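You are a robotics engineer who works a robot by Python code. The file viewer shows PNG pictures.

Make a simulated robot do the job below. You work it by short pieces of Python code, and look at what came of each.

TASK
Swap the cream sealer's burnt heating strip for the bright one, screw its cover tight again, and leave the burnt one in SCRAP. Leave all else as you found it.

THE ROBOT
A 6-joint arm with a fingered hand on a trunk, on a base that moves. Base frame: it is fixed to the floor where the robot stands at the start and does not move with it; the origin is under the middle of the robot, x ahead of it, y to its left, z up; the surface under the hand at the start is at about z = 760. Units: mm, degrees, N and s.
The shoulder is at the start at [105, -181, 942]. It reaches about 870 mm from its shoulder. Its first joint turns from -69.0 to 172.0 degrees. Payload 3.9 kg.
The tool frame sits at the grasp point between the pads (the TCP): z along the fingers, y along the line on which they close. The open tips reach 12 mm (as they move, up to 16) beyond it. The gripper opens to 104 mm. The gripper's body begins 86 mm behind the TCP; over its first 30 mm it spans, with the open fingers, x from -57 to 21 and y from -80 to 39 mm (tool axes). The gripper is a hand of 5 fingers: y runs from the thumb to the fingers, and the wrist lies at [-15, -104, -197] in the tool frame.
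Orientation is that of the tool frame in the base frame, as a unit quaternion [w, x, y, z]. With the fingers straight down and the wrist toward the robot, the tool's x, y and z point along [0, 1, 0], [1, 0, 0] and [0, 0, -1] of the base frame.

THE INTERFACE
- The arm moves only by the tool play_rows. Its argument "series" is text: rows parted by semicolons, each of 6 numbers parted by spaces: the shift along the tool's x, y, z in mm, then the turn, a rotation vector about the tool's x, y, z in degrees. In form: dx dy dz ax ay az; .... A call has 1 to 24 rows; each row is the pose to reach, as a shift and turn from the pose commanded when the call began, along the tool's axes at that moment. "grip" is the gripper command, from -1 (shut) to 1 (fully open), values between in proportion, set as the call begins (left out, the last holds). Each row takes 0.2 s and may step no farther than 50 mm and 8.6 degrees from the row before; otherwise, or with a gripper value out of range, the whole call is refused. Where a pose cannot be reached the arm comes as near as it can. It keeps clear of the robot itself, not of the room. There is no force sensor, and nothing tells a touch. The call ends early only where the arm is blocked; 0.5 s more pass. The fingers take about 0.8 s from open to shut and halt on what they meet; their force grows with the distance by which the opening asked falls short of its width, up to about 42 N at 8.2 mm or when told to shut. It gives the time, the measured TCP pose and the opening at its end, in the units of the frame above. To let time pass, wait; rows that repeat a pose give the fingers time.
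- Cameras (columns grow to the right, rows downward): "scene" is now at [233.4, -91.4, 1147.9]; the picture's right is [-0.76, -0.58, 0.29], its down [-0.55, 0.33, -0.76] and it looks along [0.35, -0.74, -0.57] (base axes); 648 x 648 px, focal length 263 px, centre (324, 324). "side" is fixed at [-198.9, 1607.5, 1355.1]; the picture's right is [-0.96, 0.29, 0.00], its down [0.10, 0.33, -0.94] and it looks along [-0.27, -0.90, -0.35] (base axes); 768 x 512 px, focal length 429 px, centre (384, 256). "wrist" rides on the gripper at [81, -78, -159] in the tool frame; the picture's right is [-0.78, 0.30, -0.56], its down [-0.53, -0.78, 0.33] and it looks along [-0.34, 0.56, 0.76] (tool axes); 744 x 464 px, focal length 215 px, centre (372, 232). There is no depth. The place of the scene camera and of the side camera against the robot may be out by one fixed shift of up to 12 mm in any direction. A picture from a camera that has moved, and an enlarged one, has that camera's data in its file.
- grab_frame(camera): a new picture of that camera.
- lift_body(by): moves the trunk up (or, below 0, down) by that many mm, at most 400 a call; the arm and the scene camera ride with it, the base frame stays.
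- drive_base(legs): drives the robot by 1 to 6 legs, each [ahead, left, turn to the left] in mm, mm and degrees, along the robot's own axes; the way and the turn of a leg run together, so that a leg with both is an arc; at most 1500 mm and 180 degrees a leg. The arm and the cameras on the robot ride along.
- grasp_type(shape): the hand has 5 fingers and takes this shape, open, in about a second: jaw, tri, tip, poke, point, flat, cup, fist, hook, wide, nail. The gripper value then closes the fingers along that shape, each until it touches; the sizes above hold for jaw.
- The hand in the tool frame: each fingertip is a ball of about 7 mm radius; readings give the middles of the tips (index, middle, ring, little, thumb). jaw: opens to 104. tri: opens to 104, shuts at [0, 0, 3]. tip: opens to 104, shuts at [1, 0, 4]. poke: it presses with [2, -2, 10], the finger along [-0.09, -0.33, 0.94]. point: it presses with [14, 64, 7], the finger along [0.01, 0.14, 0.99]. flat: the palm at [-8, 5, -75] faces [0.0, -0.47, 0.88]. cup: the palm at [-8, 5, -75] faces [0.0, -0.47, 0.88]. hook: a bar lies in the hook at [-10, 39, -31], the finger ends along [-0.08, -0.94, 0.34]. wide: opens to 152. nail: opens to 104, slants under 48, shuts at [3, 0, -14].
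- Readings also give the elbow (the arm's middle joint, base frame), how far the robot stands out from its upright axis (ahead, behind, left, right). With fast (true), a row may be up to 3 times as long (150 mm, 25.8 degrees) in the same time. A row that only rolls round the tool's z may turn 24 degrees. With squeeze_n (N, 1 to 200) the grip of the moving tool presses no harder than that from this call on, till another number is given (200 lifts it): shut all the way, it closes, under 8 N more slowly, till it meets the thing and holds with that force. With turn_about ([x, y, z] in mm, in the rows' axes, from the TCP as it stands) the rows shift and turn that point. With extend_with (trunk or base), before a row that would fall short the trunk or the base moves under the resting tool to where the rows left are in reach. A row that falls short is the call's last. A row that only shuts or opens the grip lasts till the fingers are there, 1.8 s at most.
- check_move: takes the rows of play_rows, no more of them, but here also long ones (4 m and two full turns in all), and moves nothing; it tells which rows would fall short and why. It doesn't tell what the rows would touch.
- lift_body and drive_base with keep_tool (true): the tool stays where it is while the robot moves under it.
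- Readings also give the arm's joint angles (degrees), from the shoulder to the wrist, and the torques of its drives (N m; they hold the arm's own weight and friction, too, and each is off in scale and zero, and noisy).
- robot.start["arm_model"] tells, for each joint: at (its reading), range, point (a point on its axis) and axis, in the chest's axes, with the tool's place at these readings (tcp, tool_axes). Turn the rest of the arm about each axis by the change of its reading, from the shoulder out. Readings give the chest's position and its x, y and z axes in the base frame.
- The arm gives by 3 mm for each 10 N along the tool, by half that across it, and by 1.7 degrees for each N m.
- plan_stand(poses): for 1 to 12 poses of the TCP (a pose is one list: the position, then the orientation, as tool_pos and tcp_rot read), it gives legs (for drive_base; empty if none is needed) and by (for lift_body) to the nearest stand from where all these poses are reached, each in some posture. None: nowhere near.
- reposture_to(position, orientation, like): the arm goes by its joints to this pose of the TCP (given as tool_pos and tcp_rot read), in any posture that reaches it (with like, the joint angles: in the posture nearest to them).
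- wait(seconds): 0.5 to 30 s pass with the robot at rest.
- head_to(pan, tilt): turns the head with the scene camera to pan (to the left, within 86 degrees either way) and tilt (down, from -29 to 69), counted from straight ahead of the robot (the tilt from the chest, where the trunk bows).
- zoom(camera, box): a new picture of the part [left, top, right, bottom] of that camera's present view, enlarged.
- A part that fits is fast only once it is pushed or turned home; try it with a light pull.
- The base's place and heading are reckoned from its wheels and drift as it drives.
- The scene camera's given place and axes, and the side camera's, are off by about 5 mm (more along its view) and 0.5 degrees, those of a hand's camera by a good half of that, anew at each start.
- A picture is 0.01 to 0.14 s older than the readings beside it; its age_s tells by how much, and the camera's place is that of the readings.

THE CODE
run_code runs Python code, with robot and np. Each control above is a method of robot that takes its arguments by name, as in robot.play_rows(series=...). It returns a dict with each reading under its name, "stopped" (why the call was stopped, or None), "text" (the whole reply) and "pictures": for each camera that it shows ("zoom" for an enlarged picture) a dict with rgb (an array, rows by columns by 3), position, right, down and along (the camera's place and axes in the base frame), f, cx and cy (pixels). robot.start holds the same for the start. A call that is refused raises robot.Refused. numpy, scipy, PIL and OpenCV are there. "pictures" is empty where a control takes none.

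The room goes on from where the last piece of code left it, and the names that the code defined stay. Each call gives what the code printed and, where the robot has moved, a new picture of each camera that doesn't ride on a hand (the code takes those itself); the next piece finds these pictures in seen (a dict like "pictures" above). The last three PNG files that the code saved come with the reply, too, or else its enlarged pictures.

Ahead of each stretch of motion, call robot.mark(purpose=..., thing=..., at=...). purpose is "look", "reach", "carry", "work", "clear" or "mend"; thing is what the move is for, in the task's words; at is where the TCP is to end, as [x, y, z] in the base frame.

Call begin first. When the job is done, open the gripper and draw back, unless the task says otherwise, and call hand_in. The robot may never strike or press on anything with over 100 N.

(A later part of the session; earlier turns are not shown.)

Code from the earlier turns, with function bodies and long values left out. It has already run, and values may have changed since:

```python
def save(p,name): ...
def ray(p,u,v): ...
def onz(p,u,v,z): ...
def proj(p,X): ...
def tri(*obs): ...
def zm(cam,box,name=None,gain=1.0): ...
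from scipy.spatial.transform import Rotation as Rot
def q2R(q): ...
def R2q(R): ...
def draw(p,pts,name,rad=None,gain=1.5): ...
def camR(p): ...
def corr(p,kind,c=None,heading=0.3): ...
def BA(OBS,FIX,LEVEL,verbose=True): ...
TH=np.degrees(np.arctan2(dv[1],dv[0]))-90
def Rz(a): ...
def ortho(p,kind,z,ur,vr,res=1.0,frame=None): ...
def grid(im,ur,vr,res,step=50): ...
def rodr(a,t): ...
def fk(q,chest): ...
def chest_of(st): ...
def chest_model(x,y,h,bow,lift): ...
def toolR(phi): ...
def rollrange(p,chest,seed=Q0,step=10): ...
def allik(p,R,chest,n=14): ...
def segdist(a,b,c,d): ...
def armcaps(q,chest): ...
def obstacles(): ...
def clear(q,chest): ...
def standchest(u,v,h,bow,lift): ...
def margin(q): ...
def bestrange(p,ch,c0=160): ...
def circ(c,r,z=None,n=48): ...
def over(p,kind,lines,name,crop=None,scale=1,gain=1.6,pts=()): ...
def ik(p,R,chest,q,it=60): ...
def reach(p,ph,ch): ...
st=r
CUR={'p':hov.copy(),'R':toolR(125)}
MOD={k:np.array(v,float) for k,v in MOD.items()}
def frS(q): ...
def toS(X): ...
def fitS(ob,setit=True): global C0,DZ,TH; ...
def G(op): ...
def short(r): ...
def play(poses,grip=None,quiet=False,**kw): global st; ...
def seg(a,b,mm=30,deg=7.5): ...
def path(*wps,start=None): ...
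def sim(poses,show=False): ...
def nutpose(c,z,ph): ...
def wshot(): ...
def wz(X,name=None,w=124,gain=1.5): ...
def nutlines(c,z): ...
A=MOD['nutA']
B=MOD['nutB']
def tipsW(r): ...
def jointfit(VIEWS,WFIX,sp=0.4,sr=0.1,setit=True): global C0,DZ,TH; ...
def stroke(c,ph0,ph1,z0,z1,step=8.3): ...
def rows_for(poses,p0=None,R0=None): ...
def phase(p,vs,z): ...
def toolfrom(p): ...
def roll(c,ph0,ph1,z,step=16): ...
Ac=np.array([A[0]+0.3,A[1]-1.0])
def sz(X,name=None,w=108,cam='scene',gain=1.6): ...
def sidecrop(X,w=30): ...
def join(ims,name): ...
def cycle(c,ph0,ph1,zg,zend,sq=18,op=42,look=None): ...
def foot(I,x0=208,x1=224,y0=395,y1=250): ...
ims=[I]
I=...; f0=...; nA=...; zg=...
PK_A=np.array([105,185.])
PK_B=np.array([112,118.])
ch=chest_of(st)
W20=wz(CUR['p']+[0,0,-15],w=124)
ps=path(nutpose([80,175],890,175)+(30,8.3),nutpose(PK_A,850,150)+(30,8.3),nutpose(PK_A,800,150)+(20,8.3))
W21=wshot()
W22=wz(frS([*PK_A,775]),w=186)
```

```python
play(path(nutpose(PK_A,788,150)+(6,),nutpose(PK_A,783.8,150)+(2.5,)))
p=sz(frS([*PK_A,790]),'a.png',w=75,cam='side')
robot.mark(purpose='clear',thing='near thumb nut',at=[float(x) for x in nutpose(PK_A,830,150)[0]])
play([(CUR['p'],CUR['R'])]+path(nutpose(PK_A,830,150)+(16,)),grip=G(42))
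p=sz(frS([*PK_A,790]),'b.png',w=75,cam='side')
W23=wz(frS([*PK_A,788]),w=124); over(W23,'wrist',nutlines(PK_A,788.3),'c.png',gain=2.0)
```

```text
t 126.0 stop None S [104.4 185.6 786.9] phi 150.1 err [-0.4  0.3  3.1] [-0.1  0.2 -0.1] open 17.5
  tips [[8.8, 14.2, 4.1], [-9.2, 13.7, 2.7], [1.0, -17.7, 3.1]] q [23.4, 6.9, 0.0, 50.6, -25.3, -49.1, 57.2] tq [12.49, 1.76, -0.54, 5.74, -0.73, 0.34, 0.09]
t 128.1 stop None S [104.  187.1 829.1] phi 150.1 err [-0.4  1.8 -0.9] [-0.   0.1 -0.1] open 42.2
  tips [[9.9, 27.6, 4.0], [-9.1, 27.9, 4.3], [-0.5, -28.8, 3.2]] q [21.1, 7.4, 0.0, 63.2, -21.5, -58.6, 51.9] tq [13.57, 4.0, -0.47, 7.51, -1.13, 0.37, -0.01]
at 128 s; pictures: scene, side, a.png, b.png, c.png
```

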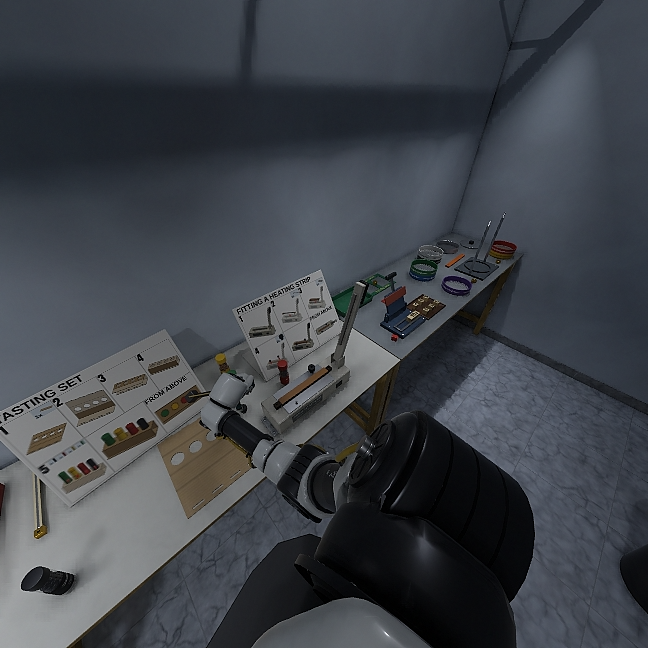

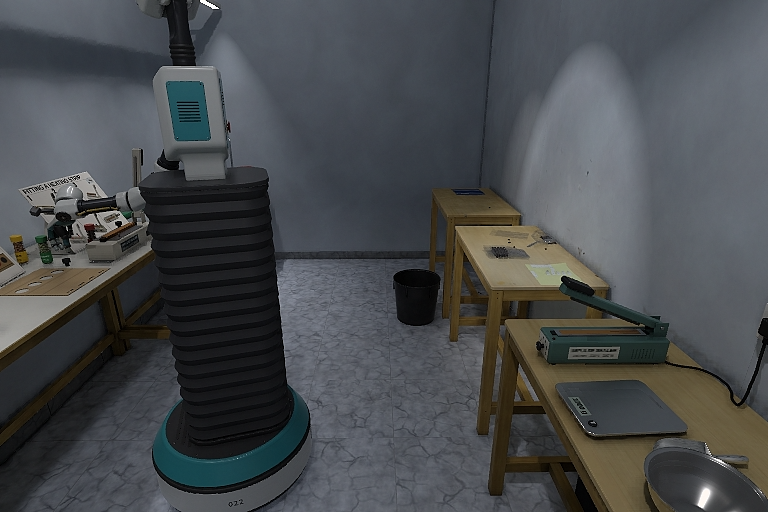

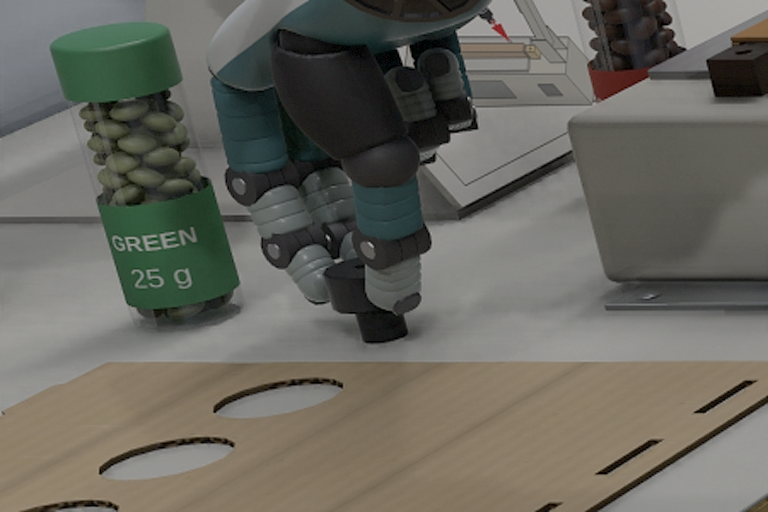

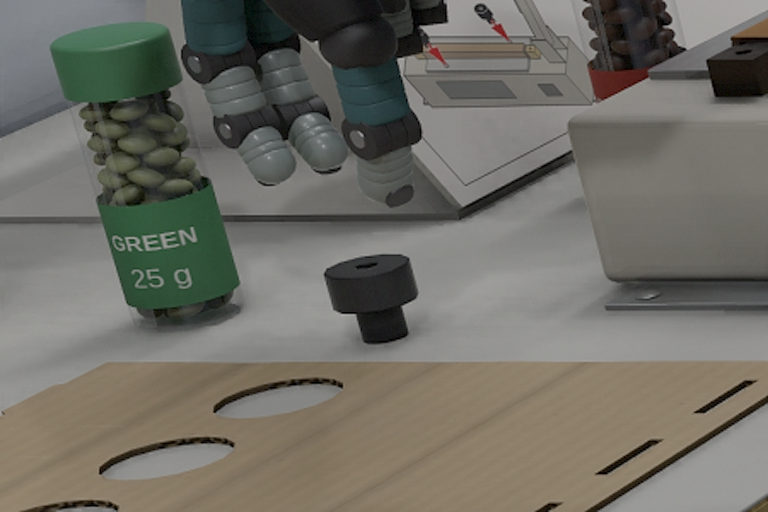

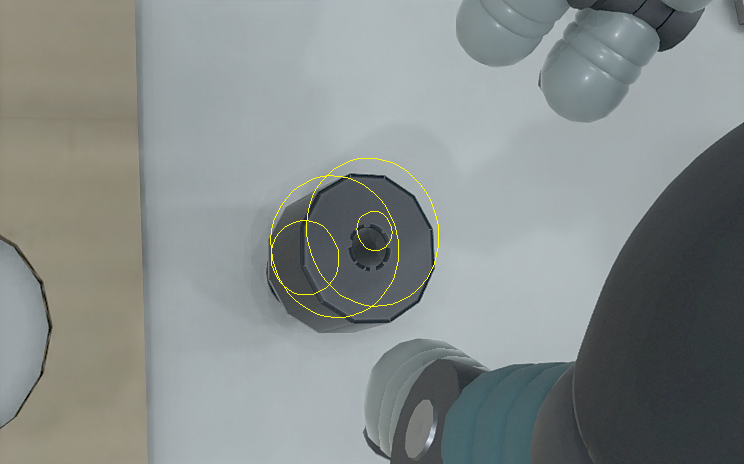

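```python
Bc=np.array([B[0]+0.3,B[1]-1.0])
ch=chest_of(st)
for dz,dx in ((0,0),(-40,0),(-80,0),(0,40),(0,80)):
    c2=(ch[0]+[0,0,dz]+Rz(TH)@[dx,-0.3*dx,0],ch[1]); print(dz,dx,bestrange(frS(A),c2),bestrange(frS(B),c2),[reach(frS([10,510,z]),270,c2) for z in (775,900)])
ps=[nutpose(PK_A,900,150),nutpose([20,80],900,120),nutpose(Bc,900,80),nutpose(Bc,861,70)]+[nutpose(Bc,861,ph) for ph in (60,55,50,45,40,30,20)]
print(robot.check_move(series=rows_for(ps))['text'])
q=ik(*nutpose(Bc,861,200),ch,[2,52,0,69,70,-45,-29])[0]
for ph in (200,210,215,220,225,230):
    q=ik(*nutpose(Bc,861,ph),ch,q)[0]; print(ph,clear(q,ch),{k:(toS(a).round().tolist(),toS(b).round().tolist()) for k,(a,b,r) in armcaps(q,ch).items() if k in('fore','j6','j7')})
```

```text
0 0 [70, 300] [60, 210] [14, 11]
-40 0 [80, 300] [50, 210] [13, 10]
-80 0 [100, 200] [40, 210] [12, 9]
0 40 [80, 300] [40, 210] [10, 6]
0 80 [80, 310] [50, 210] [6, 1]
would fall short: row 7, 8, 9, 10, 11 (row 7: the arm is stretched; short by 1.0 mm and 4.0 degrees; the last pose is in reach with the trunk moved by -250.0 mm; with extend_with the robot looks for a place from which the rows are in reach)
fingertips at the last pose, as now bent (base frame): [[337.0, -412.0, 856.0], [336.0, -394.0, 856.0], [369.0, -376.0, 915.0], [370.0, -365.0, 922.0], [393.0, -399.0, 857.0]]
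200 (np.float64(35.24269491758656), 'hand', 'lever') {'fore': ([-349.0, -23.0, 1152.0], [-56.0, -52.0, 1077.0]), 'j6': ([-56.0, -52.0, 1077.0], [-60.0, -111.0, 1058.0]), 'j7': ([-60.0, -111.0, 1058.0], [-29.0, -99.0, 1014.0])}
210 (np.float64(25.591923357974068), 'j7', 'lever') {'fore': ([-331.0, -18.0, 1156.0], [-40.0, -72.0, 1086.0]), 'j6': ([-40.0, -72.0, 1086.0], [-50.0, -126.0, 1058.0]), 'j7': ([-50.0, -126.0, 1058.0], [-22.0, -109.0, 1014.0])}
215 (np.float64(20.321494533547806), 'j7', 'lever') {'fore': ([-319.0, -12.0, 1158.0], [-31.0, -81.0, 1089.0]), 'j6': ([-31.0, -81.0, 1089.0], [-44.0, -133.0, 1058.0]), 'j7': ([-44.0, -133.0, 1058.0], [-17.0, -114.0, 1014.0])}
220 (np.float64(15.346900798246779), 'j7', 'lever') {'fore': ([-306.0, -6.0, 1160.0], [-21.0, -90.0, 1092.0]), 'j6': ([-21.0, -90.0, 1092.0], [-38.0, -140.0, 1058.0]), 'j7': ([-38.0, -140.0, 1058.0], [-12.0, -118.0, 1014.0])}
225 (np.float64(7.48854826537989), 'j6', 'lever') {'fore': ([-289.0, 3.0, 1164.0], [-11.0, -99.0, 1093.0]), 'j6': ([-11.0, -99.0, 1093.0], [-30.0, -145.0, 1058.0]), 'j7': ([-30.0, -145.0, 1058.0], [-7.0, -122.0, 1014.0])}
230 (np.float64(0.24410902316920158), 'j6', 'lever') {'fore': ([-269.0, 14.0, 1171.0], [0.0, -107.0, 1095.0]), 'j6': ([0.0, -107.0, 1095.0], [-23.0, -151.0, 1058.0]), 'j7': ([-23.0, -151.0, 1058.0], [-2.0, -125.0, 1014.0])}
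at 128 s; pictures: scene, side
```

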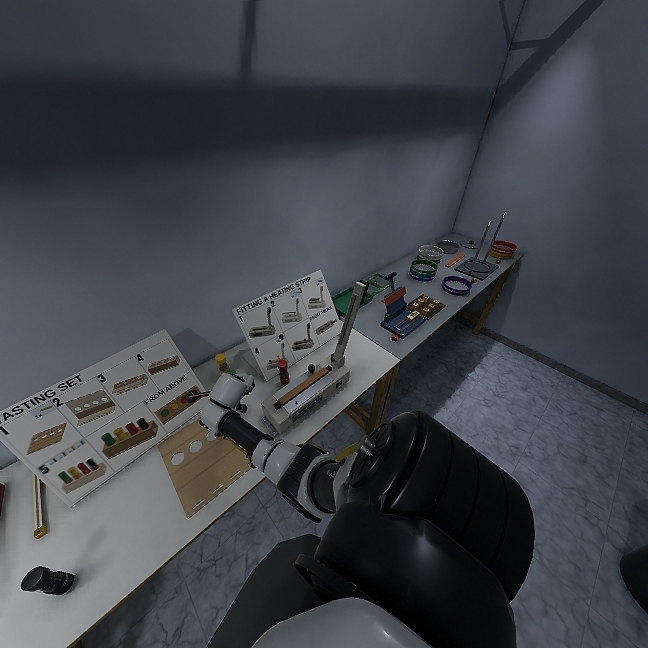

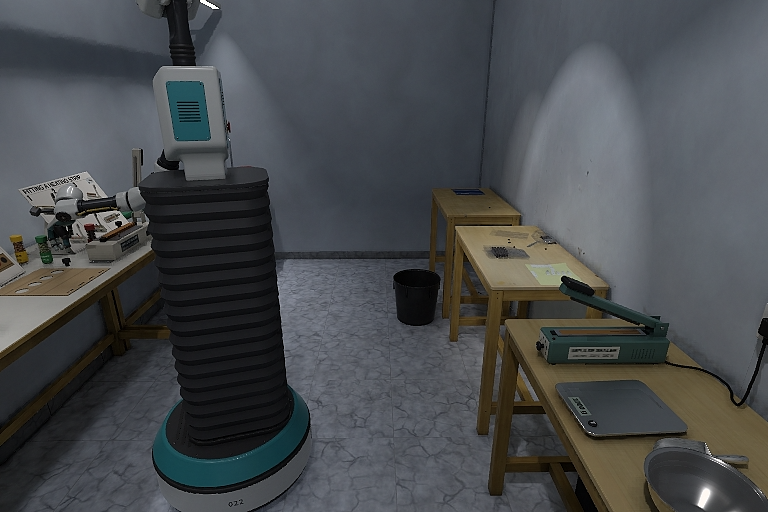

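```python
robot.mark(purpose='reach',thing='far thumb nut of the cover',at=[float(x) for x in nutpose(Bc,860.5,62)[0]])
ps=path(nutpose([100,175],880,143)+(30,8.3),nutpose([70,120],905,122)+(30,8.3),nutpose([36,-40],900,72)+(30,8.3),nutpose(Bc,886,64)+(20,8.3),nutpose(Bc,860.5,62)+(10,8.3)); sim(ps)
play(ps)
W24=wz(frS(B),w=186); over(W24,'wrist',nutlines(B,864.4),'a.png',pts=[frS(MOD[k]) for k in MOD],gain=2.0)
p=sz(frS(B),'b.png',w=75,cam='side')
```

```text
clear (np.float64(68.57344444856645), 'hand', 'lever') margin 18 end q [ 40.3  25.6   0.   27.1 -14.1 -86.7 116.8]
t 132.8 stop None S [ 33.4 -60.8 860.3] phi 62.2 err [-0.4  0.1 -0.2] [-0.1 -0.1 -0.2] open 42.2
  tips [[9.9, 27.6, 4.0], [-9.1, 27.9, 4.3], [-0.5, -28.8, 3.2]] q [37.1, 25.9, 0.0, 33.3, -13.1, -89.9, 116.6] tq [15.22, 8.64, -0.73, 5.84, -1.46, -0.21, 0.06]
at 133 s; pictures: scene, side, a.png, b.png
```

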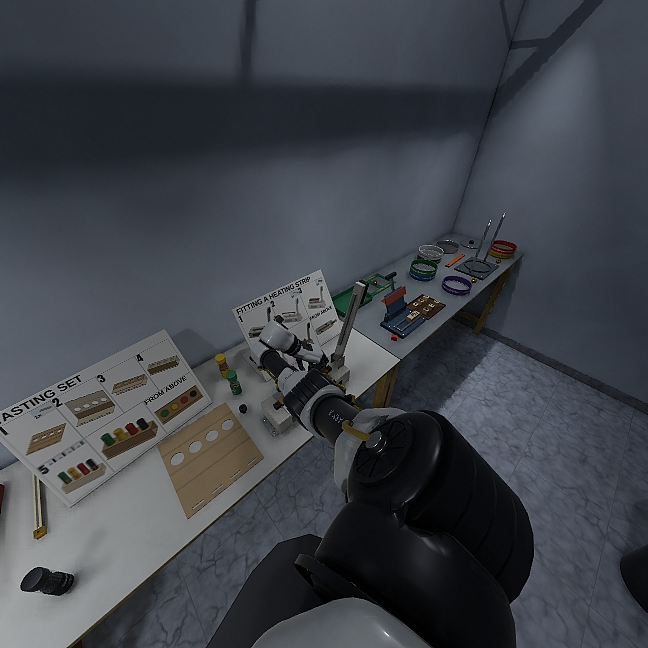

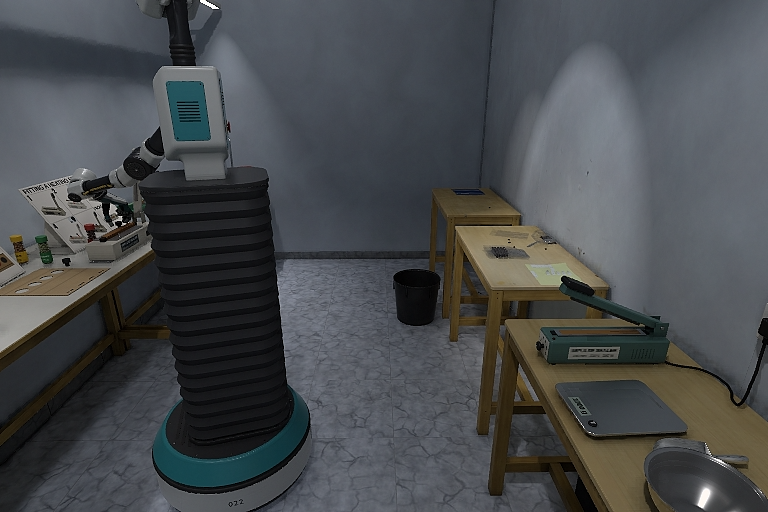

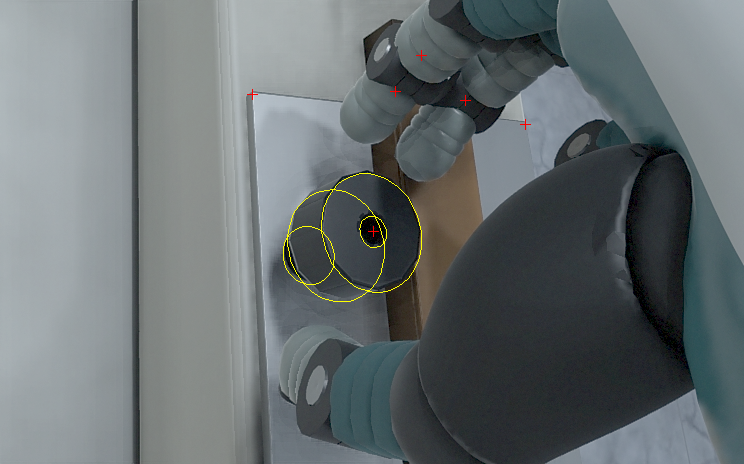

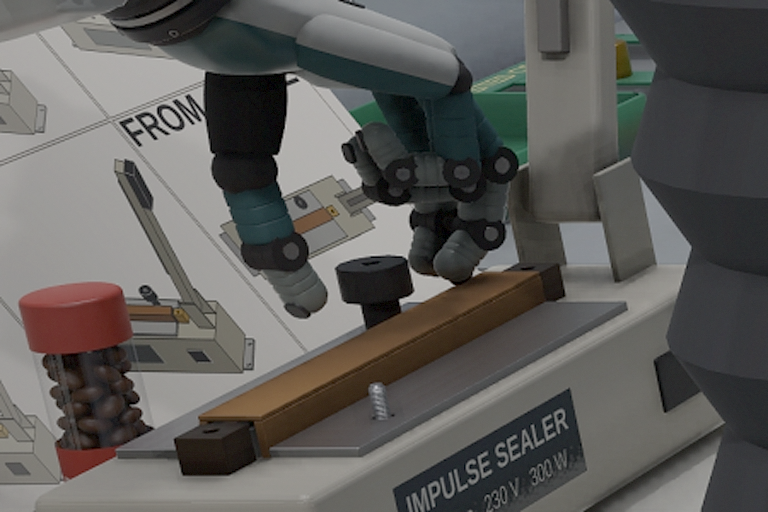

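```python
robot.mark(purpose='work',thing='far thumb nut: unscrew',at=[float(x) for x in nutpose(Bc,863,212)[0]])
play([nutpose(Bc,861,62)]*3,grip=G(12),squeeze_n=22)
W25=wz(frS(B),'a.png',w=124,gain=2.4)
play(stroke(Bc,62,103,861,861.2))
W26=wz(frS(B),'b.png',w=124,gain=2.4)
```

```text
t 134.3 stop None S [ 32.6 -59.9 858.7] phi 62.2 err [-0.9  1.2 -2.3] [-0.1 -0.1 -0.2] open 19.0
  tips [[8.9, 16.5, 3.5], [-7.4, 16.9, 3.1], [0.3, -16.8, 1.9]] q [37.4, 25.8, 0.0, 32.8, -13.2, -89.7, 116.6] tq [15.28, 10.08, -0.5, 6.19, -1.69, -0.29, 0.15]
t 135.8 stop None S [ 32.2 -62.2 860.5] phi 102.9 err [-1.7 -1.2 -0.7] [-0.2  0.   0.1] open 18.1
  tips [[8.9, 15.9, 4.3], [-8.0, 15.6, 3.0], [1.4, -16.6, 1.5]] q [14.0, 30.4, 0.0, 66.1, -8.1, -79.3, 87.1] tq [11.7, 11.64, -0.66, 6.98, -1.68, 0.27, 0.05]
at 136 s; pictures: scene, side, a.png, b.png
```

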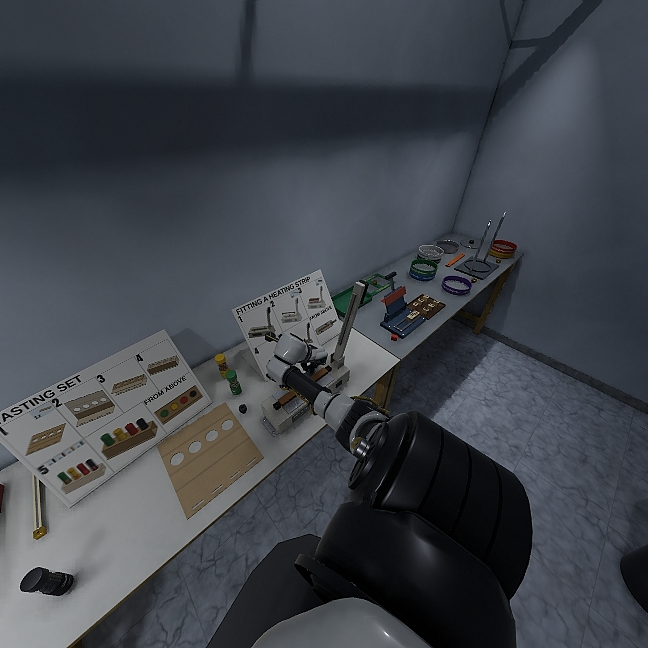

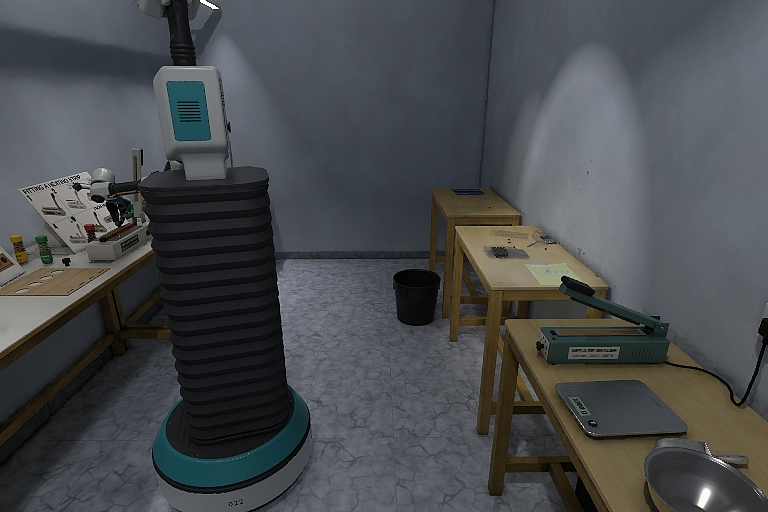

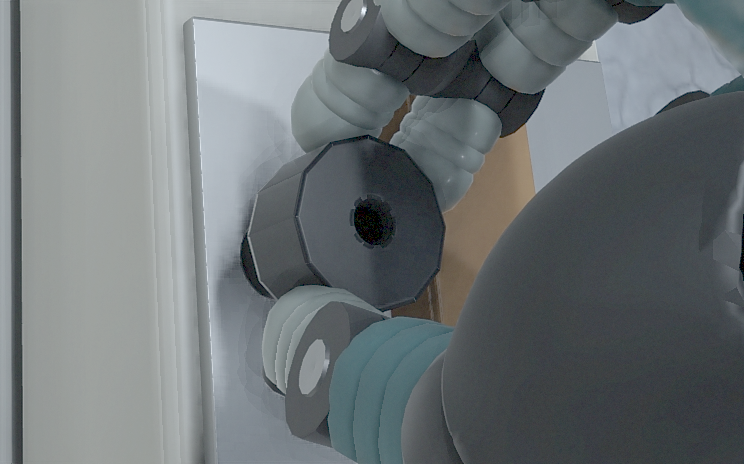

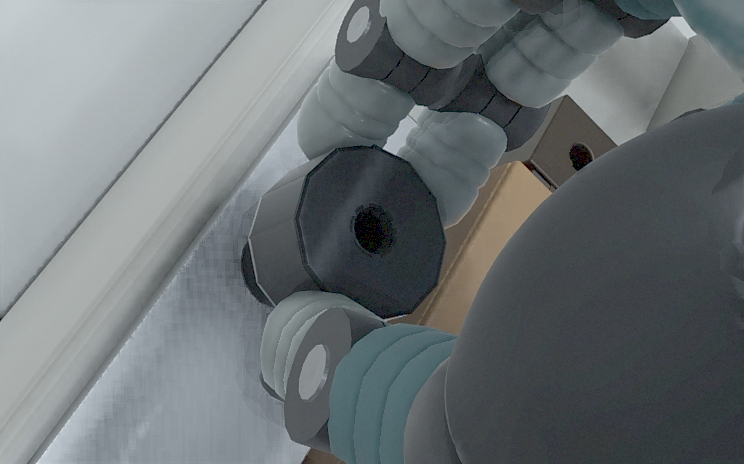

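```python
play(stroke(Bc,103,210,861.2,861.5),squeeze_n=18)
W27=wz(frS(B),'a.png',w=124,gain=2.4)
p=sz(frS([0,-170,1030]),'b.png',w=200)
p=sz(frS([0,-120,980]),'c.png',w=150,cam='side')
```

```text
t 138.8 stop None S [ 31.4 -62.5 860.3] phi 209.8 err [-1.8 -1.1 -1.2] [-0.2 -0.1  0.2] open 18.2
  tips [[8.9, 15.9, 4.3], [-9.0, 15.5, 4.0], [-0.1, -16.7, 2.2]] q [4.2, 53.2, 0.0, 65.8, 79.5, -50.2, -44.5] tq [8.8, 15.77, -0.67, 4.86, 0.08, 0.07, 0.13]
at 139 s; pictures: scene, side, a.png, b.png, c.png
```

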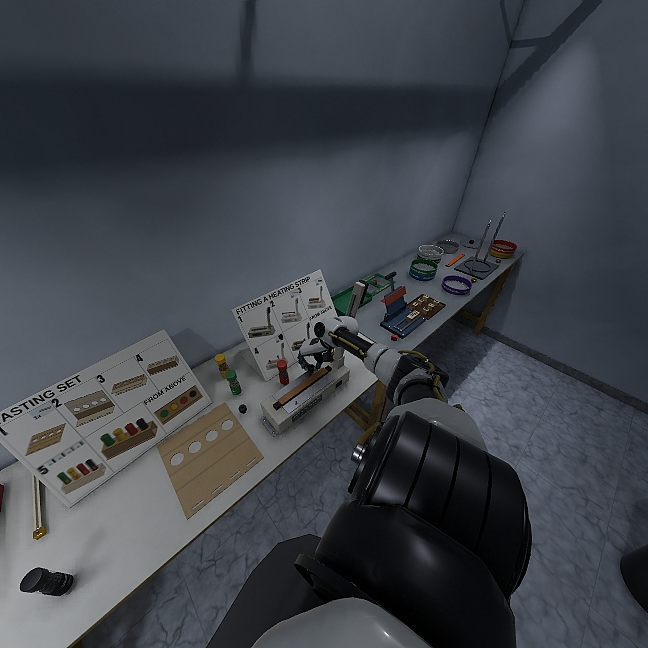

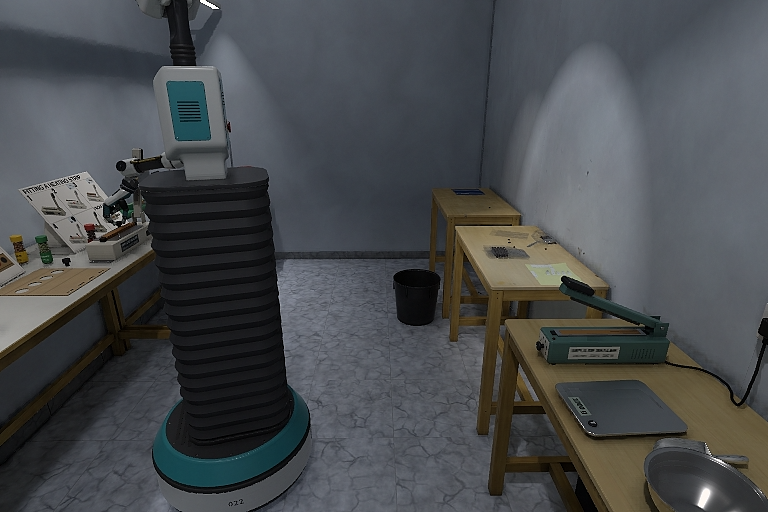

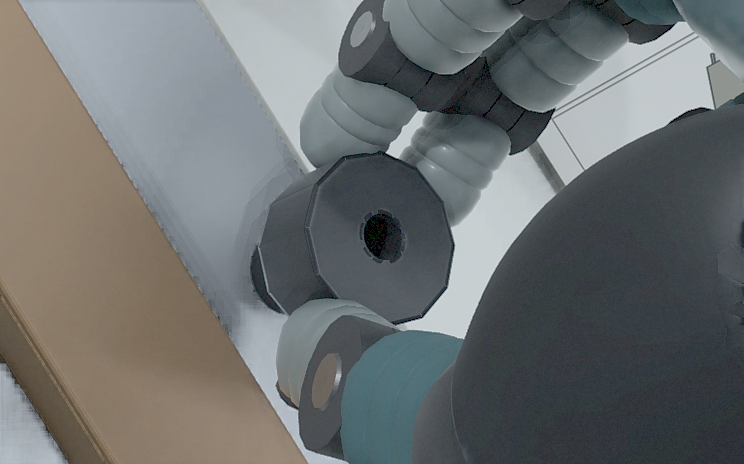

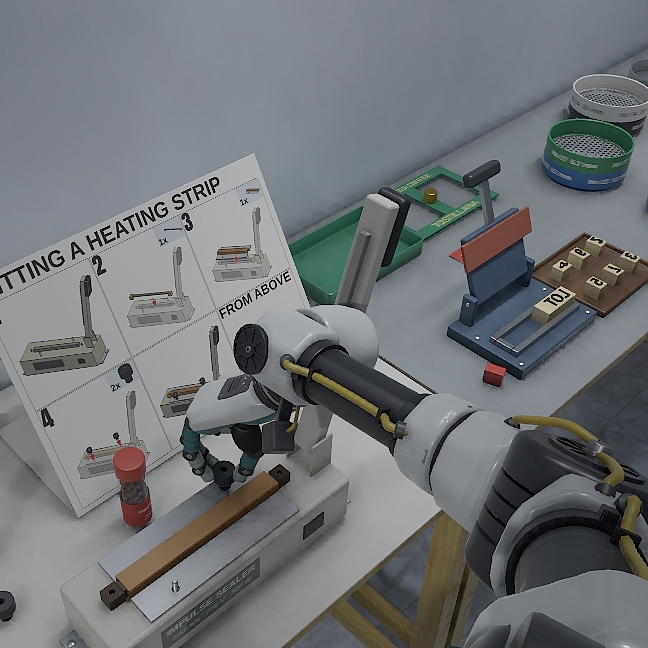

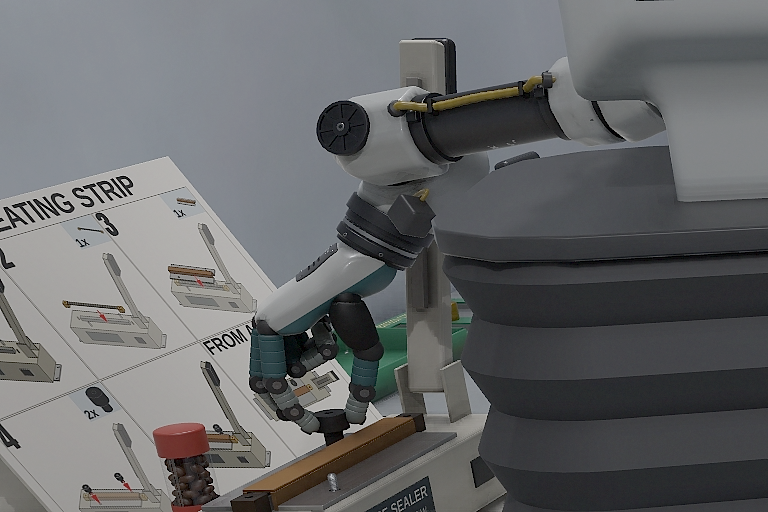

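```python
def gripok(r):
    t=r['fingertips']; return abs(t[0][0]-8.7)<3 and abs(t[1][0]+9)<3 and abs(t[4][0])<3.5 and 27<(t[0][1]+t[1][1])/2-t[4][1]<36
Bc=np.array([B[0]-0.2,B[1]-1.3]); nB=1; ims=[sidecrop(frS(B))]
for k in range(4):
    zg=861.4+0.41*nB; cycle(Bc,62,210,zg,zg+1.0); nB+=1
    if not gripok(st): print('grip off'); break
ims.append(sidecrop(frS(B))); join(ims,'b.png')
W28=wz(frS(B),'a.png',w=124,gain=2.4)
```

```text
t 144.1 stop None S [ 32.1 -61.3 861.8] phi 62.3 err [-1.2  0.2  0. ] [-0.1 -0.1 -0.3] open 17.3
  tips [[8.7, 16.2, 4.7], [-9.4, 14.8, 4.9], [-0.6, -16.6, 3.1]] q [36.7, 26.0, 0.0, 34.2, -12.9, -90.4, 116.3] tq [14.9, 8.76, -0.73, 5.69, -1.35, -0.46, 0.05]
t 148.2 stop None S [ 32.9 -62.7 863.1] phi 210.1 err [ 0.2 -1.6  0.3] [ 0.  -0.3 -0.1] open 18.5
  tips [[7.8, 15.7, 4.1], [-10.4, 15.0, 2.9], [0.1, -16.0, 2.2]] q [4.1, 53.3, 0.0, 66.3, 78.9, -50.4, -44.2] tq [8.17, 14.35, -0.51, 4.91, 0.34, -0.49, 0.19]
t 153.5 stop None S [ 33.7 -60.3 862. ] phi 62.0 err [ 0.7  0.7 -0.2] [0.1 0.1 0. ] open 19.7
  tips [[8.9, 16.4, 4.7], [-9.5, 15.1, 3.5], [-0.7, -17.0, 1.9]] q [36.7, 26.0, 0.0, 34.3, -12.7, -90.5, 116.4] tq [15.17, 8.8, -0.45, 5.91, -1.39, -0.35, 0.05]
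t 157.7 stop None S [ 33.3 -62.1 862.3] phi 209.8 err [ 0.8 -1.2 -0.9] [-0.4 -0.3  0.2] open 17.3
  tips [[10.0, 14.8, 4.2], [-9.9, 14.4, 4.2], [-0.7, -17.0, 1.9]] q [4.1, 53.5, 0.0, 66.2, 79.5, -50.0, -44.5] tq [8.02, 14.31, -0.61, 4.73, 0.23, -0.4, 0.15]
t 162.8 stop None S [ 33.3 -60.1 862.3] phi 62.1 err [ 0.3  1.  -0.3] [ 0.1  0.1 -0.1] open 17.9
  tips [[8.7, 16.0, 4.1], [-9.0, 14.8, 4.6], [-0.1, -17.1, 3.0]] q [36.6, 26.0, 0.0, 34.6, -12.7, -90.7, 116.4] tq [14.61, 10.1, -0.42, 5.65, -1.76, -0.44, 0.12]
t 166.9 stop None S [ 32.4 -62.4 863. ] phi 210.2 err [-0.2 -1.2 -0.6] [ 0.   0.  -0.2] open 18.3
  tips [[8.7, 16.0, 4.1], [-10.5, 16.3, 2.9], [-1.0, -14.9, 3.6]] q [4.2, 53.5, 0.0, 66.1, 79.6, -50.6, -44.7] tq [8.95, 14.31, -0.66, 5.81, 0.59, -0.18, 0.2]
t 172.1 stop None S [ 32.7 -61.7 862.6] phi 62.2 err [-0.7 -0.4 -0.4] [ 0.1 -0.  -0.2] open 19.6
  tips [[8.5, 16.2, 4.0], [-9.6, 14.9, 2.8], [0.5, -16.6, 1.6]] q [36.4, 26.1, 0.0, 35.2, -12.6, -90.9, 116.3] tq [13.72, 9.7, -0.62, 6.32, -1.54, -0.67, 0.07]
t 176.2 stop None S [ 32.1 -62.5 864.7] phi 210.2 err [-0.5 -1.2  0.7] [-0.2 -0.  -0.2] open 19.0
  tips [[8.5, 16.2, 4.0], [-10.2, 16.1, 3.3], [-2.2, -16.3, 1.6]] q [3.9, 53.7, 0.0, 66.3, 80.0, -50.3, -44.6] tq [7.01, 14.1, -0.45, 3.78, -0.07, -0.58, 0.15]
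at 176 s; pictures: scene, side, b.png, a.png
```

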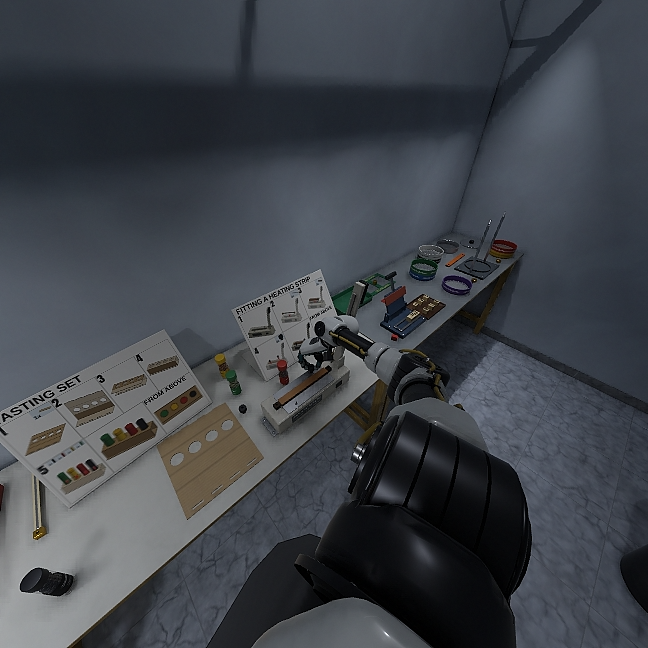

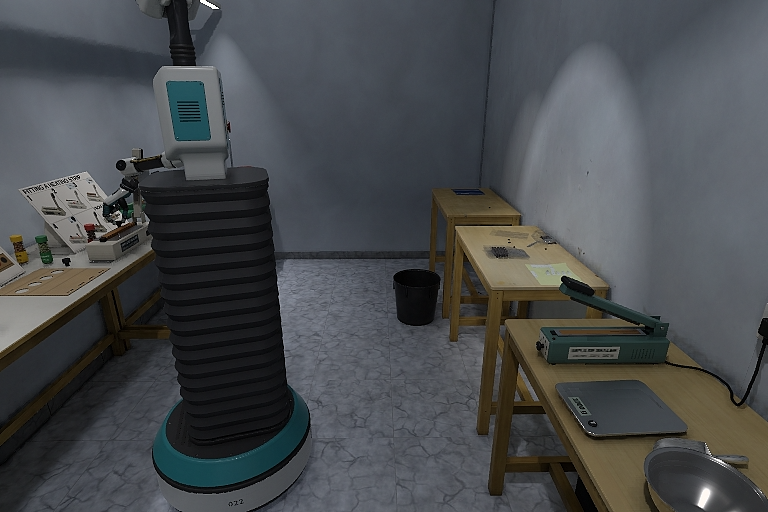

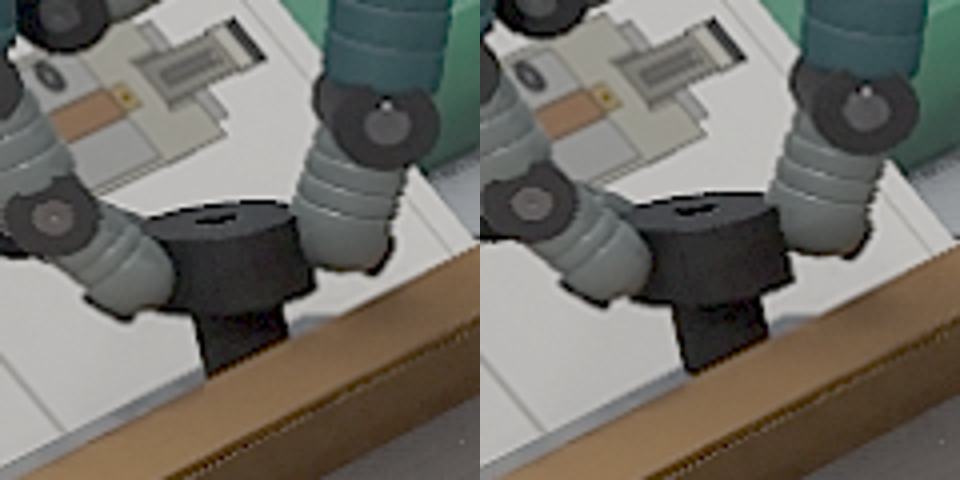

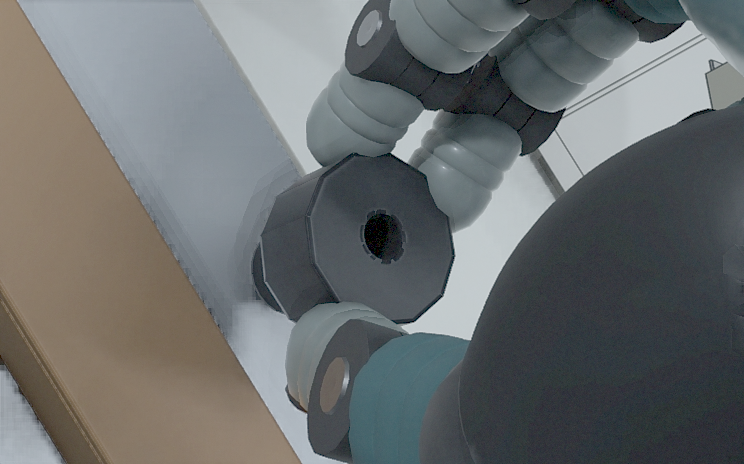

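```python
ims=[]
for k in range(5):
    zg=861.2+0.38*nB; cycle(Bc,62,210,zg,zg+(4.5 if k==4 else 0.9)); nB+=1
    if k>=3: ims.append(sidecrop(frS(B)))
    if not gripok(st): print('grip off'); break
join(ims,'b.png')
W29=wz(frS(B),'a.png',w=124,gain=2.4)
```

```text
t 181.4 stop None S [ 32.5 -60.9 864.2] phi 62.2 err [-0.7  0.4  1.1] [ 0.   0.1 -0.2] open 18.9
  tips [[9.4, 15.9, 3.5], [-8.5, 15.3, 3.8], [0.2, -17.1, 0.6]] q [36.2, 26.1, 0.0, 35.6, -12.6, -91.2, 116.3] tq [14.43, 8.82, -0.87, 5.58, -1.29, -0.44, 0.02]
t 185.6 stop None S [ 32.9 -62.1 864.7] phi 210.1 err [ 0.4 -1.   0.7] [-0.  -0.4 -0.1] open 18.0
  tips [[9.4, 15.9, 3.5], [-8.0, 15.3, 2.6], [-2.0, -16.0, 1.4]] q [3.7, 53.7, 0.0, 66.7, 79.4, -50.0, -44.2] tq [6.21, 14.62, -0.79, 5.05, 0.21, -0.66, 0.28]
t 190.8 stop None S [ 33.2 -61.6 864. ] phi 62.3 err [-0.2 -0.4  0.6] [ 0.1 -0.1 -0.3] open 20.7
  tips [[9.5, 14.8, 3.8], [-9.3, 14.9, 2.8], [0.6, -17.8, 1.4]] q [36.5, 26.1, 0.0, 35.0, -12.6, -91.0, 116.1] tq [14.06, 8.98, -0.65, 6.16, -1.43, -0.51, 0.06]
t 194.8 stop None S [ 32.7 -62.3 864.6] phi 210.2 err [ 0.1 -1.2  0.3] [-0.4  0.  -0.2] open 17.5
  tips [[10.0, 15.3, 4.4], [-9.3, 14.9, 2.8], [-1.4, -16.9, 1.9]] q [3.9, 53.8, 0.0, 66.3, 80.3, -50.3, -44.8] tq [7.42, 14.29, -0.47, 4.79, 0.36, -0.69, 0.22]
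t 200.2 stop None S [ 31.6 -61.2 863.8] phi 62.2 err [-1.6  0.4 -0. ] [ 0.   0.  -0.2] open 18.6
  tips [[10.1, 15.6, 4.7], [-8.8, 15.2, 3.2], [-0.1, -16.7, 2.5]] q [36.4, 26.1, 0.0, 35.3, -12.7, -91.2, 116.3] tq [15.19, 7.77, -0.65, 5.96, -1.31, -0.2, 0.07]
t 204.2 stop None S [ 33.4 -62.3 864.9] phi 209.8 err [ 0.8 -1.4  0.2] [-0.1 -0.3  0.2] open 16.5
  tips [[9.7, 14.9, 4.3], [-10.2, 14.5, 3.7], [-0.9, -15.7, 1.5]] q [3.7, 53.8, 0.0, 66.8, 79.3, -50.1, -43.8] tq [7.81, 14.13, -0.56, 4.49, 0.27, -0.33, 0.16]
t 209.4 stop None S [ 31.5 -61.  864.4] phi 62.0 err [-1.7  0.6  0.2] [0. 0. 0.] open 19.4
  tips [[8.7, 17.6, 4.3], [-9.2, 14.0, 2.2], [-0.4, -16.9, 2.2]] q [36.1, 26.1, 0.0, 35.7, -12.5, -91.4, 116.4] tq [14.46, 8.83, -0.57, 6.16, -1.35, -0.56, 0.05]
t 213.5 stop None S [ 32.2 -63.  865.2] phi 210.3 err [-0.5 -1.7  0.1] [ 0.  -0.2 -0.3] open 18.1
  tips [[8.8, 16.2, 3.9], [-9.8, 15.0, 3.0], [-1.5, -16.0, 1.8]] q [3.8, 53.9, 0.0, 66.7, 79.5, -50.4, -44.2] tq [7.88, 14.82, -0.6, 5.34, 0.47, -0.67, 0.22]
t 218.8 stop None S [ 33.3 -60.9 865.1] phi 62.1 err [0.1 0.2 0.5] [-0.1  0.1 -0.1] open 18.8
  tips [[9.8, 15.4, 4.6], [-8.0, 14.7, 3.8], [0.3, -18.0, 2.0]] q [36.1, 26.2, 0.0, 36.0, -12.5, -91.5, 116.3] tq [14.55, 8.63, -0.58, 5.62, -1.34, -0.31, 0.04]
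t 222.9 stop None S [ 31.1 -61.3 868.9] phi 210.4 err [-1.1  0.2 -0.2] [ 0.1 -0.1 -0.4] open 18.5
  tips [[9.8, 15.4, 4.6], [-9.4, 15.9, 2.6], [-1.0, -16.1, 1.6]] q [3.2, 54.4, 0.0, 67.7, 80.0, -50.5, -43.5] tq [6.93, 15.4, -0.49, 4.66, 0.07, -0.16, 0.24]
at 223 s; pictures: scene, side, b.png, a.png
```

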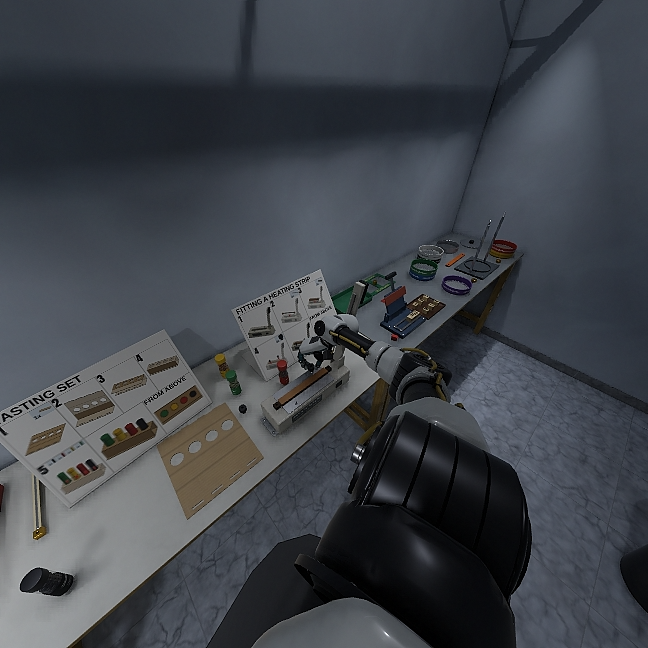

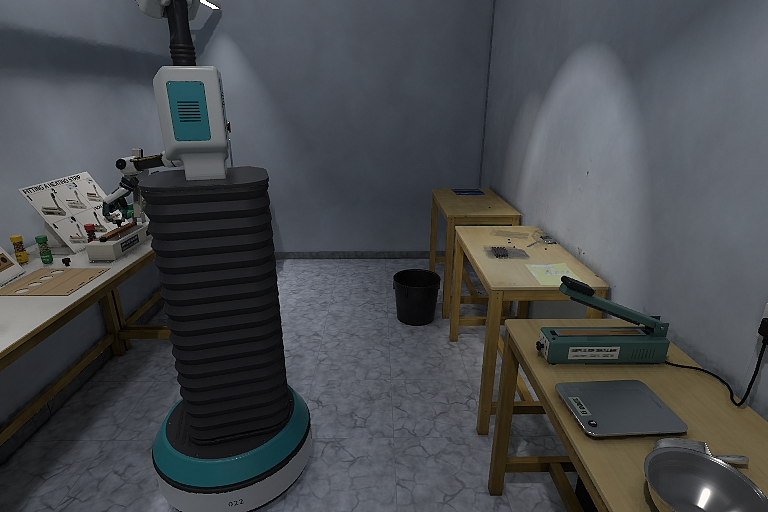

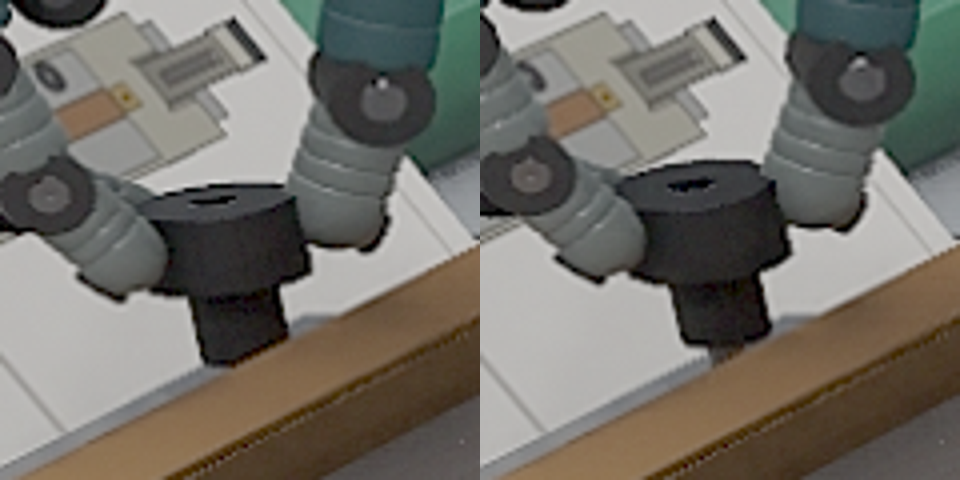

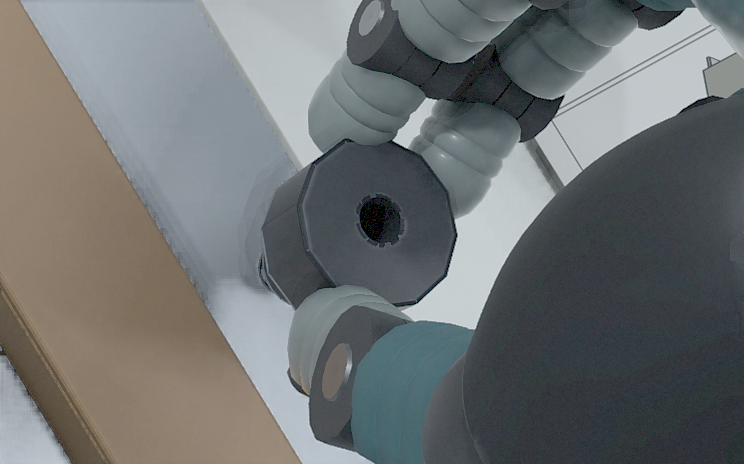

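```python
robot.mark(purpose='carry',thing='far thumb nut: to the bench',at=[float(x) for x in nutpose(PK_B,786,150)[0]])
ps=path(nutpose(Bc,884,210)+(4,),nutpose(Bc,902,208)+(10,),nutpose([50,40],910,182)+(30,8.3),nutpose([100,110],895,156)+(30,8.3),nutpose(PK_B,850,150)+(25,8.3),nutpose(PK_B,800,150)+(18,8.3)); sim(ps)
play(ps)
W30=wz(CUR['p']+[0,0,-8],'a.png',w=124,gain=2.2)
p=sz(frS([*PK_B,790]),'b.png',w=75,cam='side')
```

```text
clear (np.float64(29.08811310099044), 'j7', 'lever') margin 37 end q [ 23.1  13.8   0.   51.6 -16.  -48.5  51.3]
t 227.9 stop None S [110.4 117.8 800.7] phi 149.9 err [-1.5 -0.3  0.7] [0.1 0.1 0.1] open 18.6
  tips [[8.3, 15.5, 3.5], [-8.7, 14.3, 3.8], [-1.0, -18.2, 2.5]] q [22.2, 14.1, 0.0, 53.7, -15.4, -49.7, 51.1] tq [13.85, 6.08, -0.49, 6.79, -1.09, 0.54, 0.0]
at 228 s; pictures: scene, side, a.png, b.png
```

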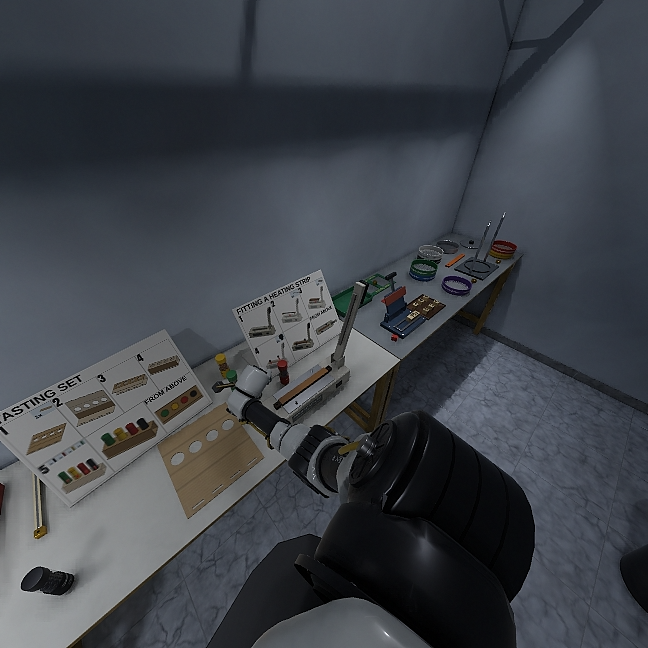

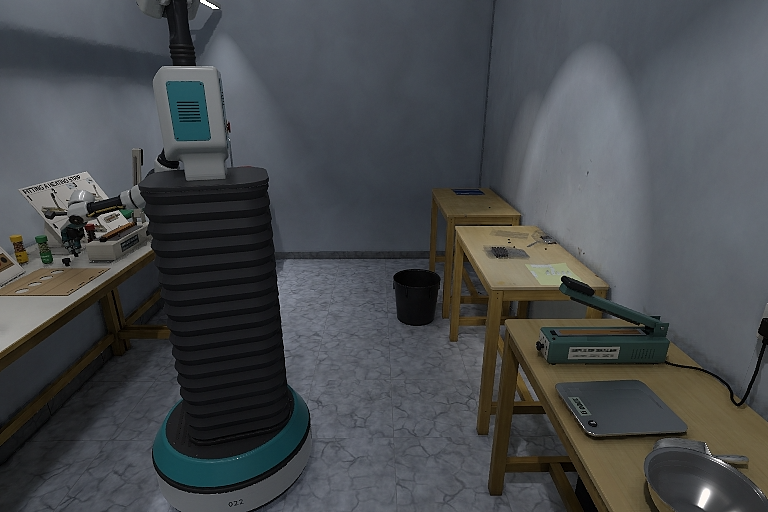

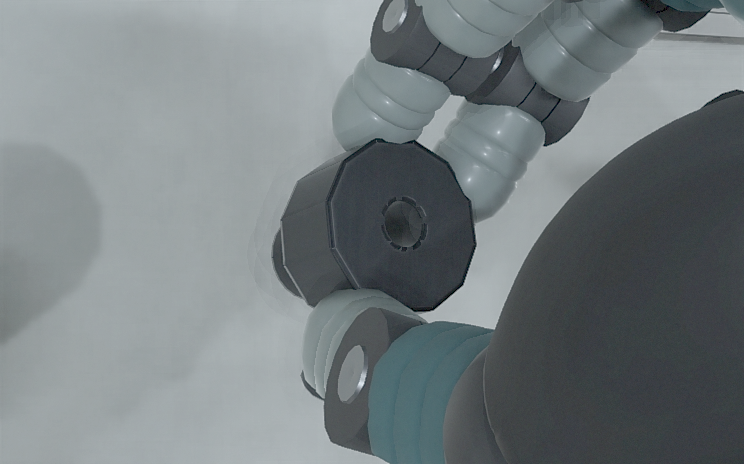

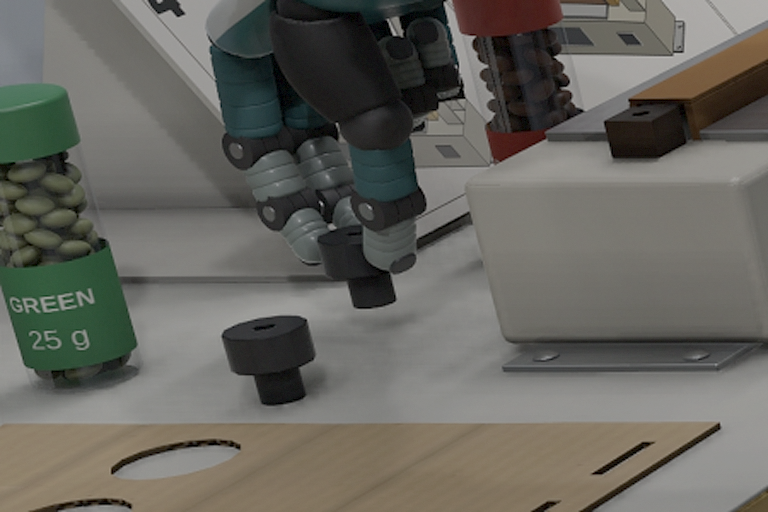

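```python
play(path(nutpose(PK_B,789,150)+(6,),nutpose(PK_B,785.8,150)+(2,)))
robot.mark(purpose='clear',thing='far thumb nut',at=[float(x) for x in nutpose(PK_B,830,150)[0]])
play([(CUR['p'],CUR['R'])]+path(nutpose(PK_B,830,150)+(16,)),grip=G(42))
W31=wz(frS([*PK_B,790]),w=124); over(W31,'wrist',nutlines(PK_B,790),'c.png',gain=2.0)
def tilt(R,a): return R@Rot.from_euler('x',a,degrees=True).as_matrix()
# a tilt that lowers the thumb (-y) and raises the fingers (+y)
print(tilt(np.eye(3),-3)@[0,-19,0])
def barpose(u,v,z,ph,a=-3): return (frS([u,v,z]),tilt(toolR(ph),a))
robot.mark(purpose='reach',thing='cover',at=[float(x) for x in frS([0,-1,846.5])])
ps=path(nutpose([105,115],880,154)+(28,),barpose(50,70,900,168)+(30,),barpose(0,-1,880,180)+(30,)); sim(ps)
play(ps)
W32=wshot(); over(W32,'wrist',[[frS(MOD[k]) for k in ('covFL','covNL','covNR','covFR','covFL')]],'a.png',pts=[frS(MOD[k]) for k in MOD if k[:3]!='nut'],crop=(100,100,500,400),scale=2.5)
p=sz(frS([30,50,830]),'b.png',w=100,cam='side')
```

```text
t 229.1 stop None S [111.8 117.6 787.6] phi 149.9 err [-0.2 -0.9  1.8] [-0.   0.1  0.1] open 18.7
  tips [[8.3, 15.5, 3.5], [-9.3, 13.6, 3.0], [-1.0, -18.2, 2.5]] q [23.3, 13.7, 0.0, 49.2, -16.8, -46.3, 52.5] tq [12.29, 5.38, -0.53, 5.66, -0.89, 0.21, 0.03]
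t 231.2 stop None S [111.4 118.3 831.1] phi 149.8 err [-0.4 -0.1  1.1] [-0.   0.1  0.2] open 43.1
  tips [[9.3, 27.3, 4.5], [-9.2, 27.3, 3.9], [-0.5, -28.3, 3.3]] q [20.6, 15.1, 0.0, 62.0, -13.0, -56.2, 48.9] tq [13.11, 6.42, -0.46, 7.48, -1.14, 0.44, 0.01]
[  0. -19.   1.]
clear (np.float64(100.3472590342929), 'hand', 'lever') margin 39 end q [-17.5  50.5   0.   94.8  29.4 -39.1  31.3]
t 234.0 stop None S [ -1.3  -2.  879.9] phi 180.1 err [-1.5 -0.6 -0.1] [ 0.1  0.1 -0.1] open 43.1
  tips [[9.3, 27.3, 4.5], [-9.2, 27.3, 3.9], [-0.5, -28.3, 3.3]] q [-18.5, 51.3, 0.0, 95.7, 28.8, -39.0, 32.7] tq [5.71, 12.43, -0.48, 4.75, -1.12, 0.62, 0.06]
at 234 s; pictures: scene, side, c.png, a.png, b.png
```

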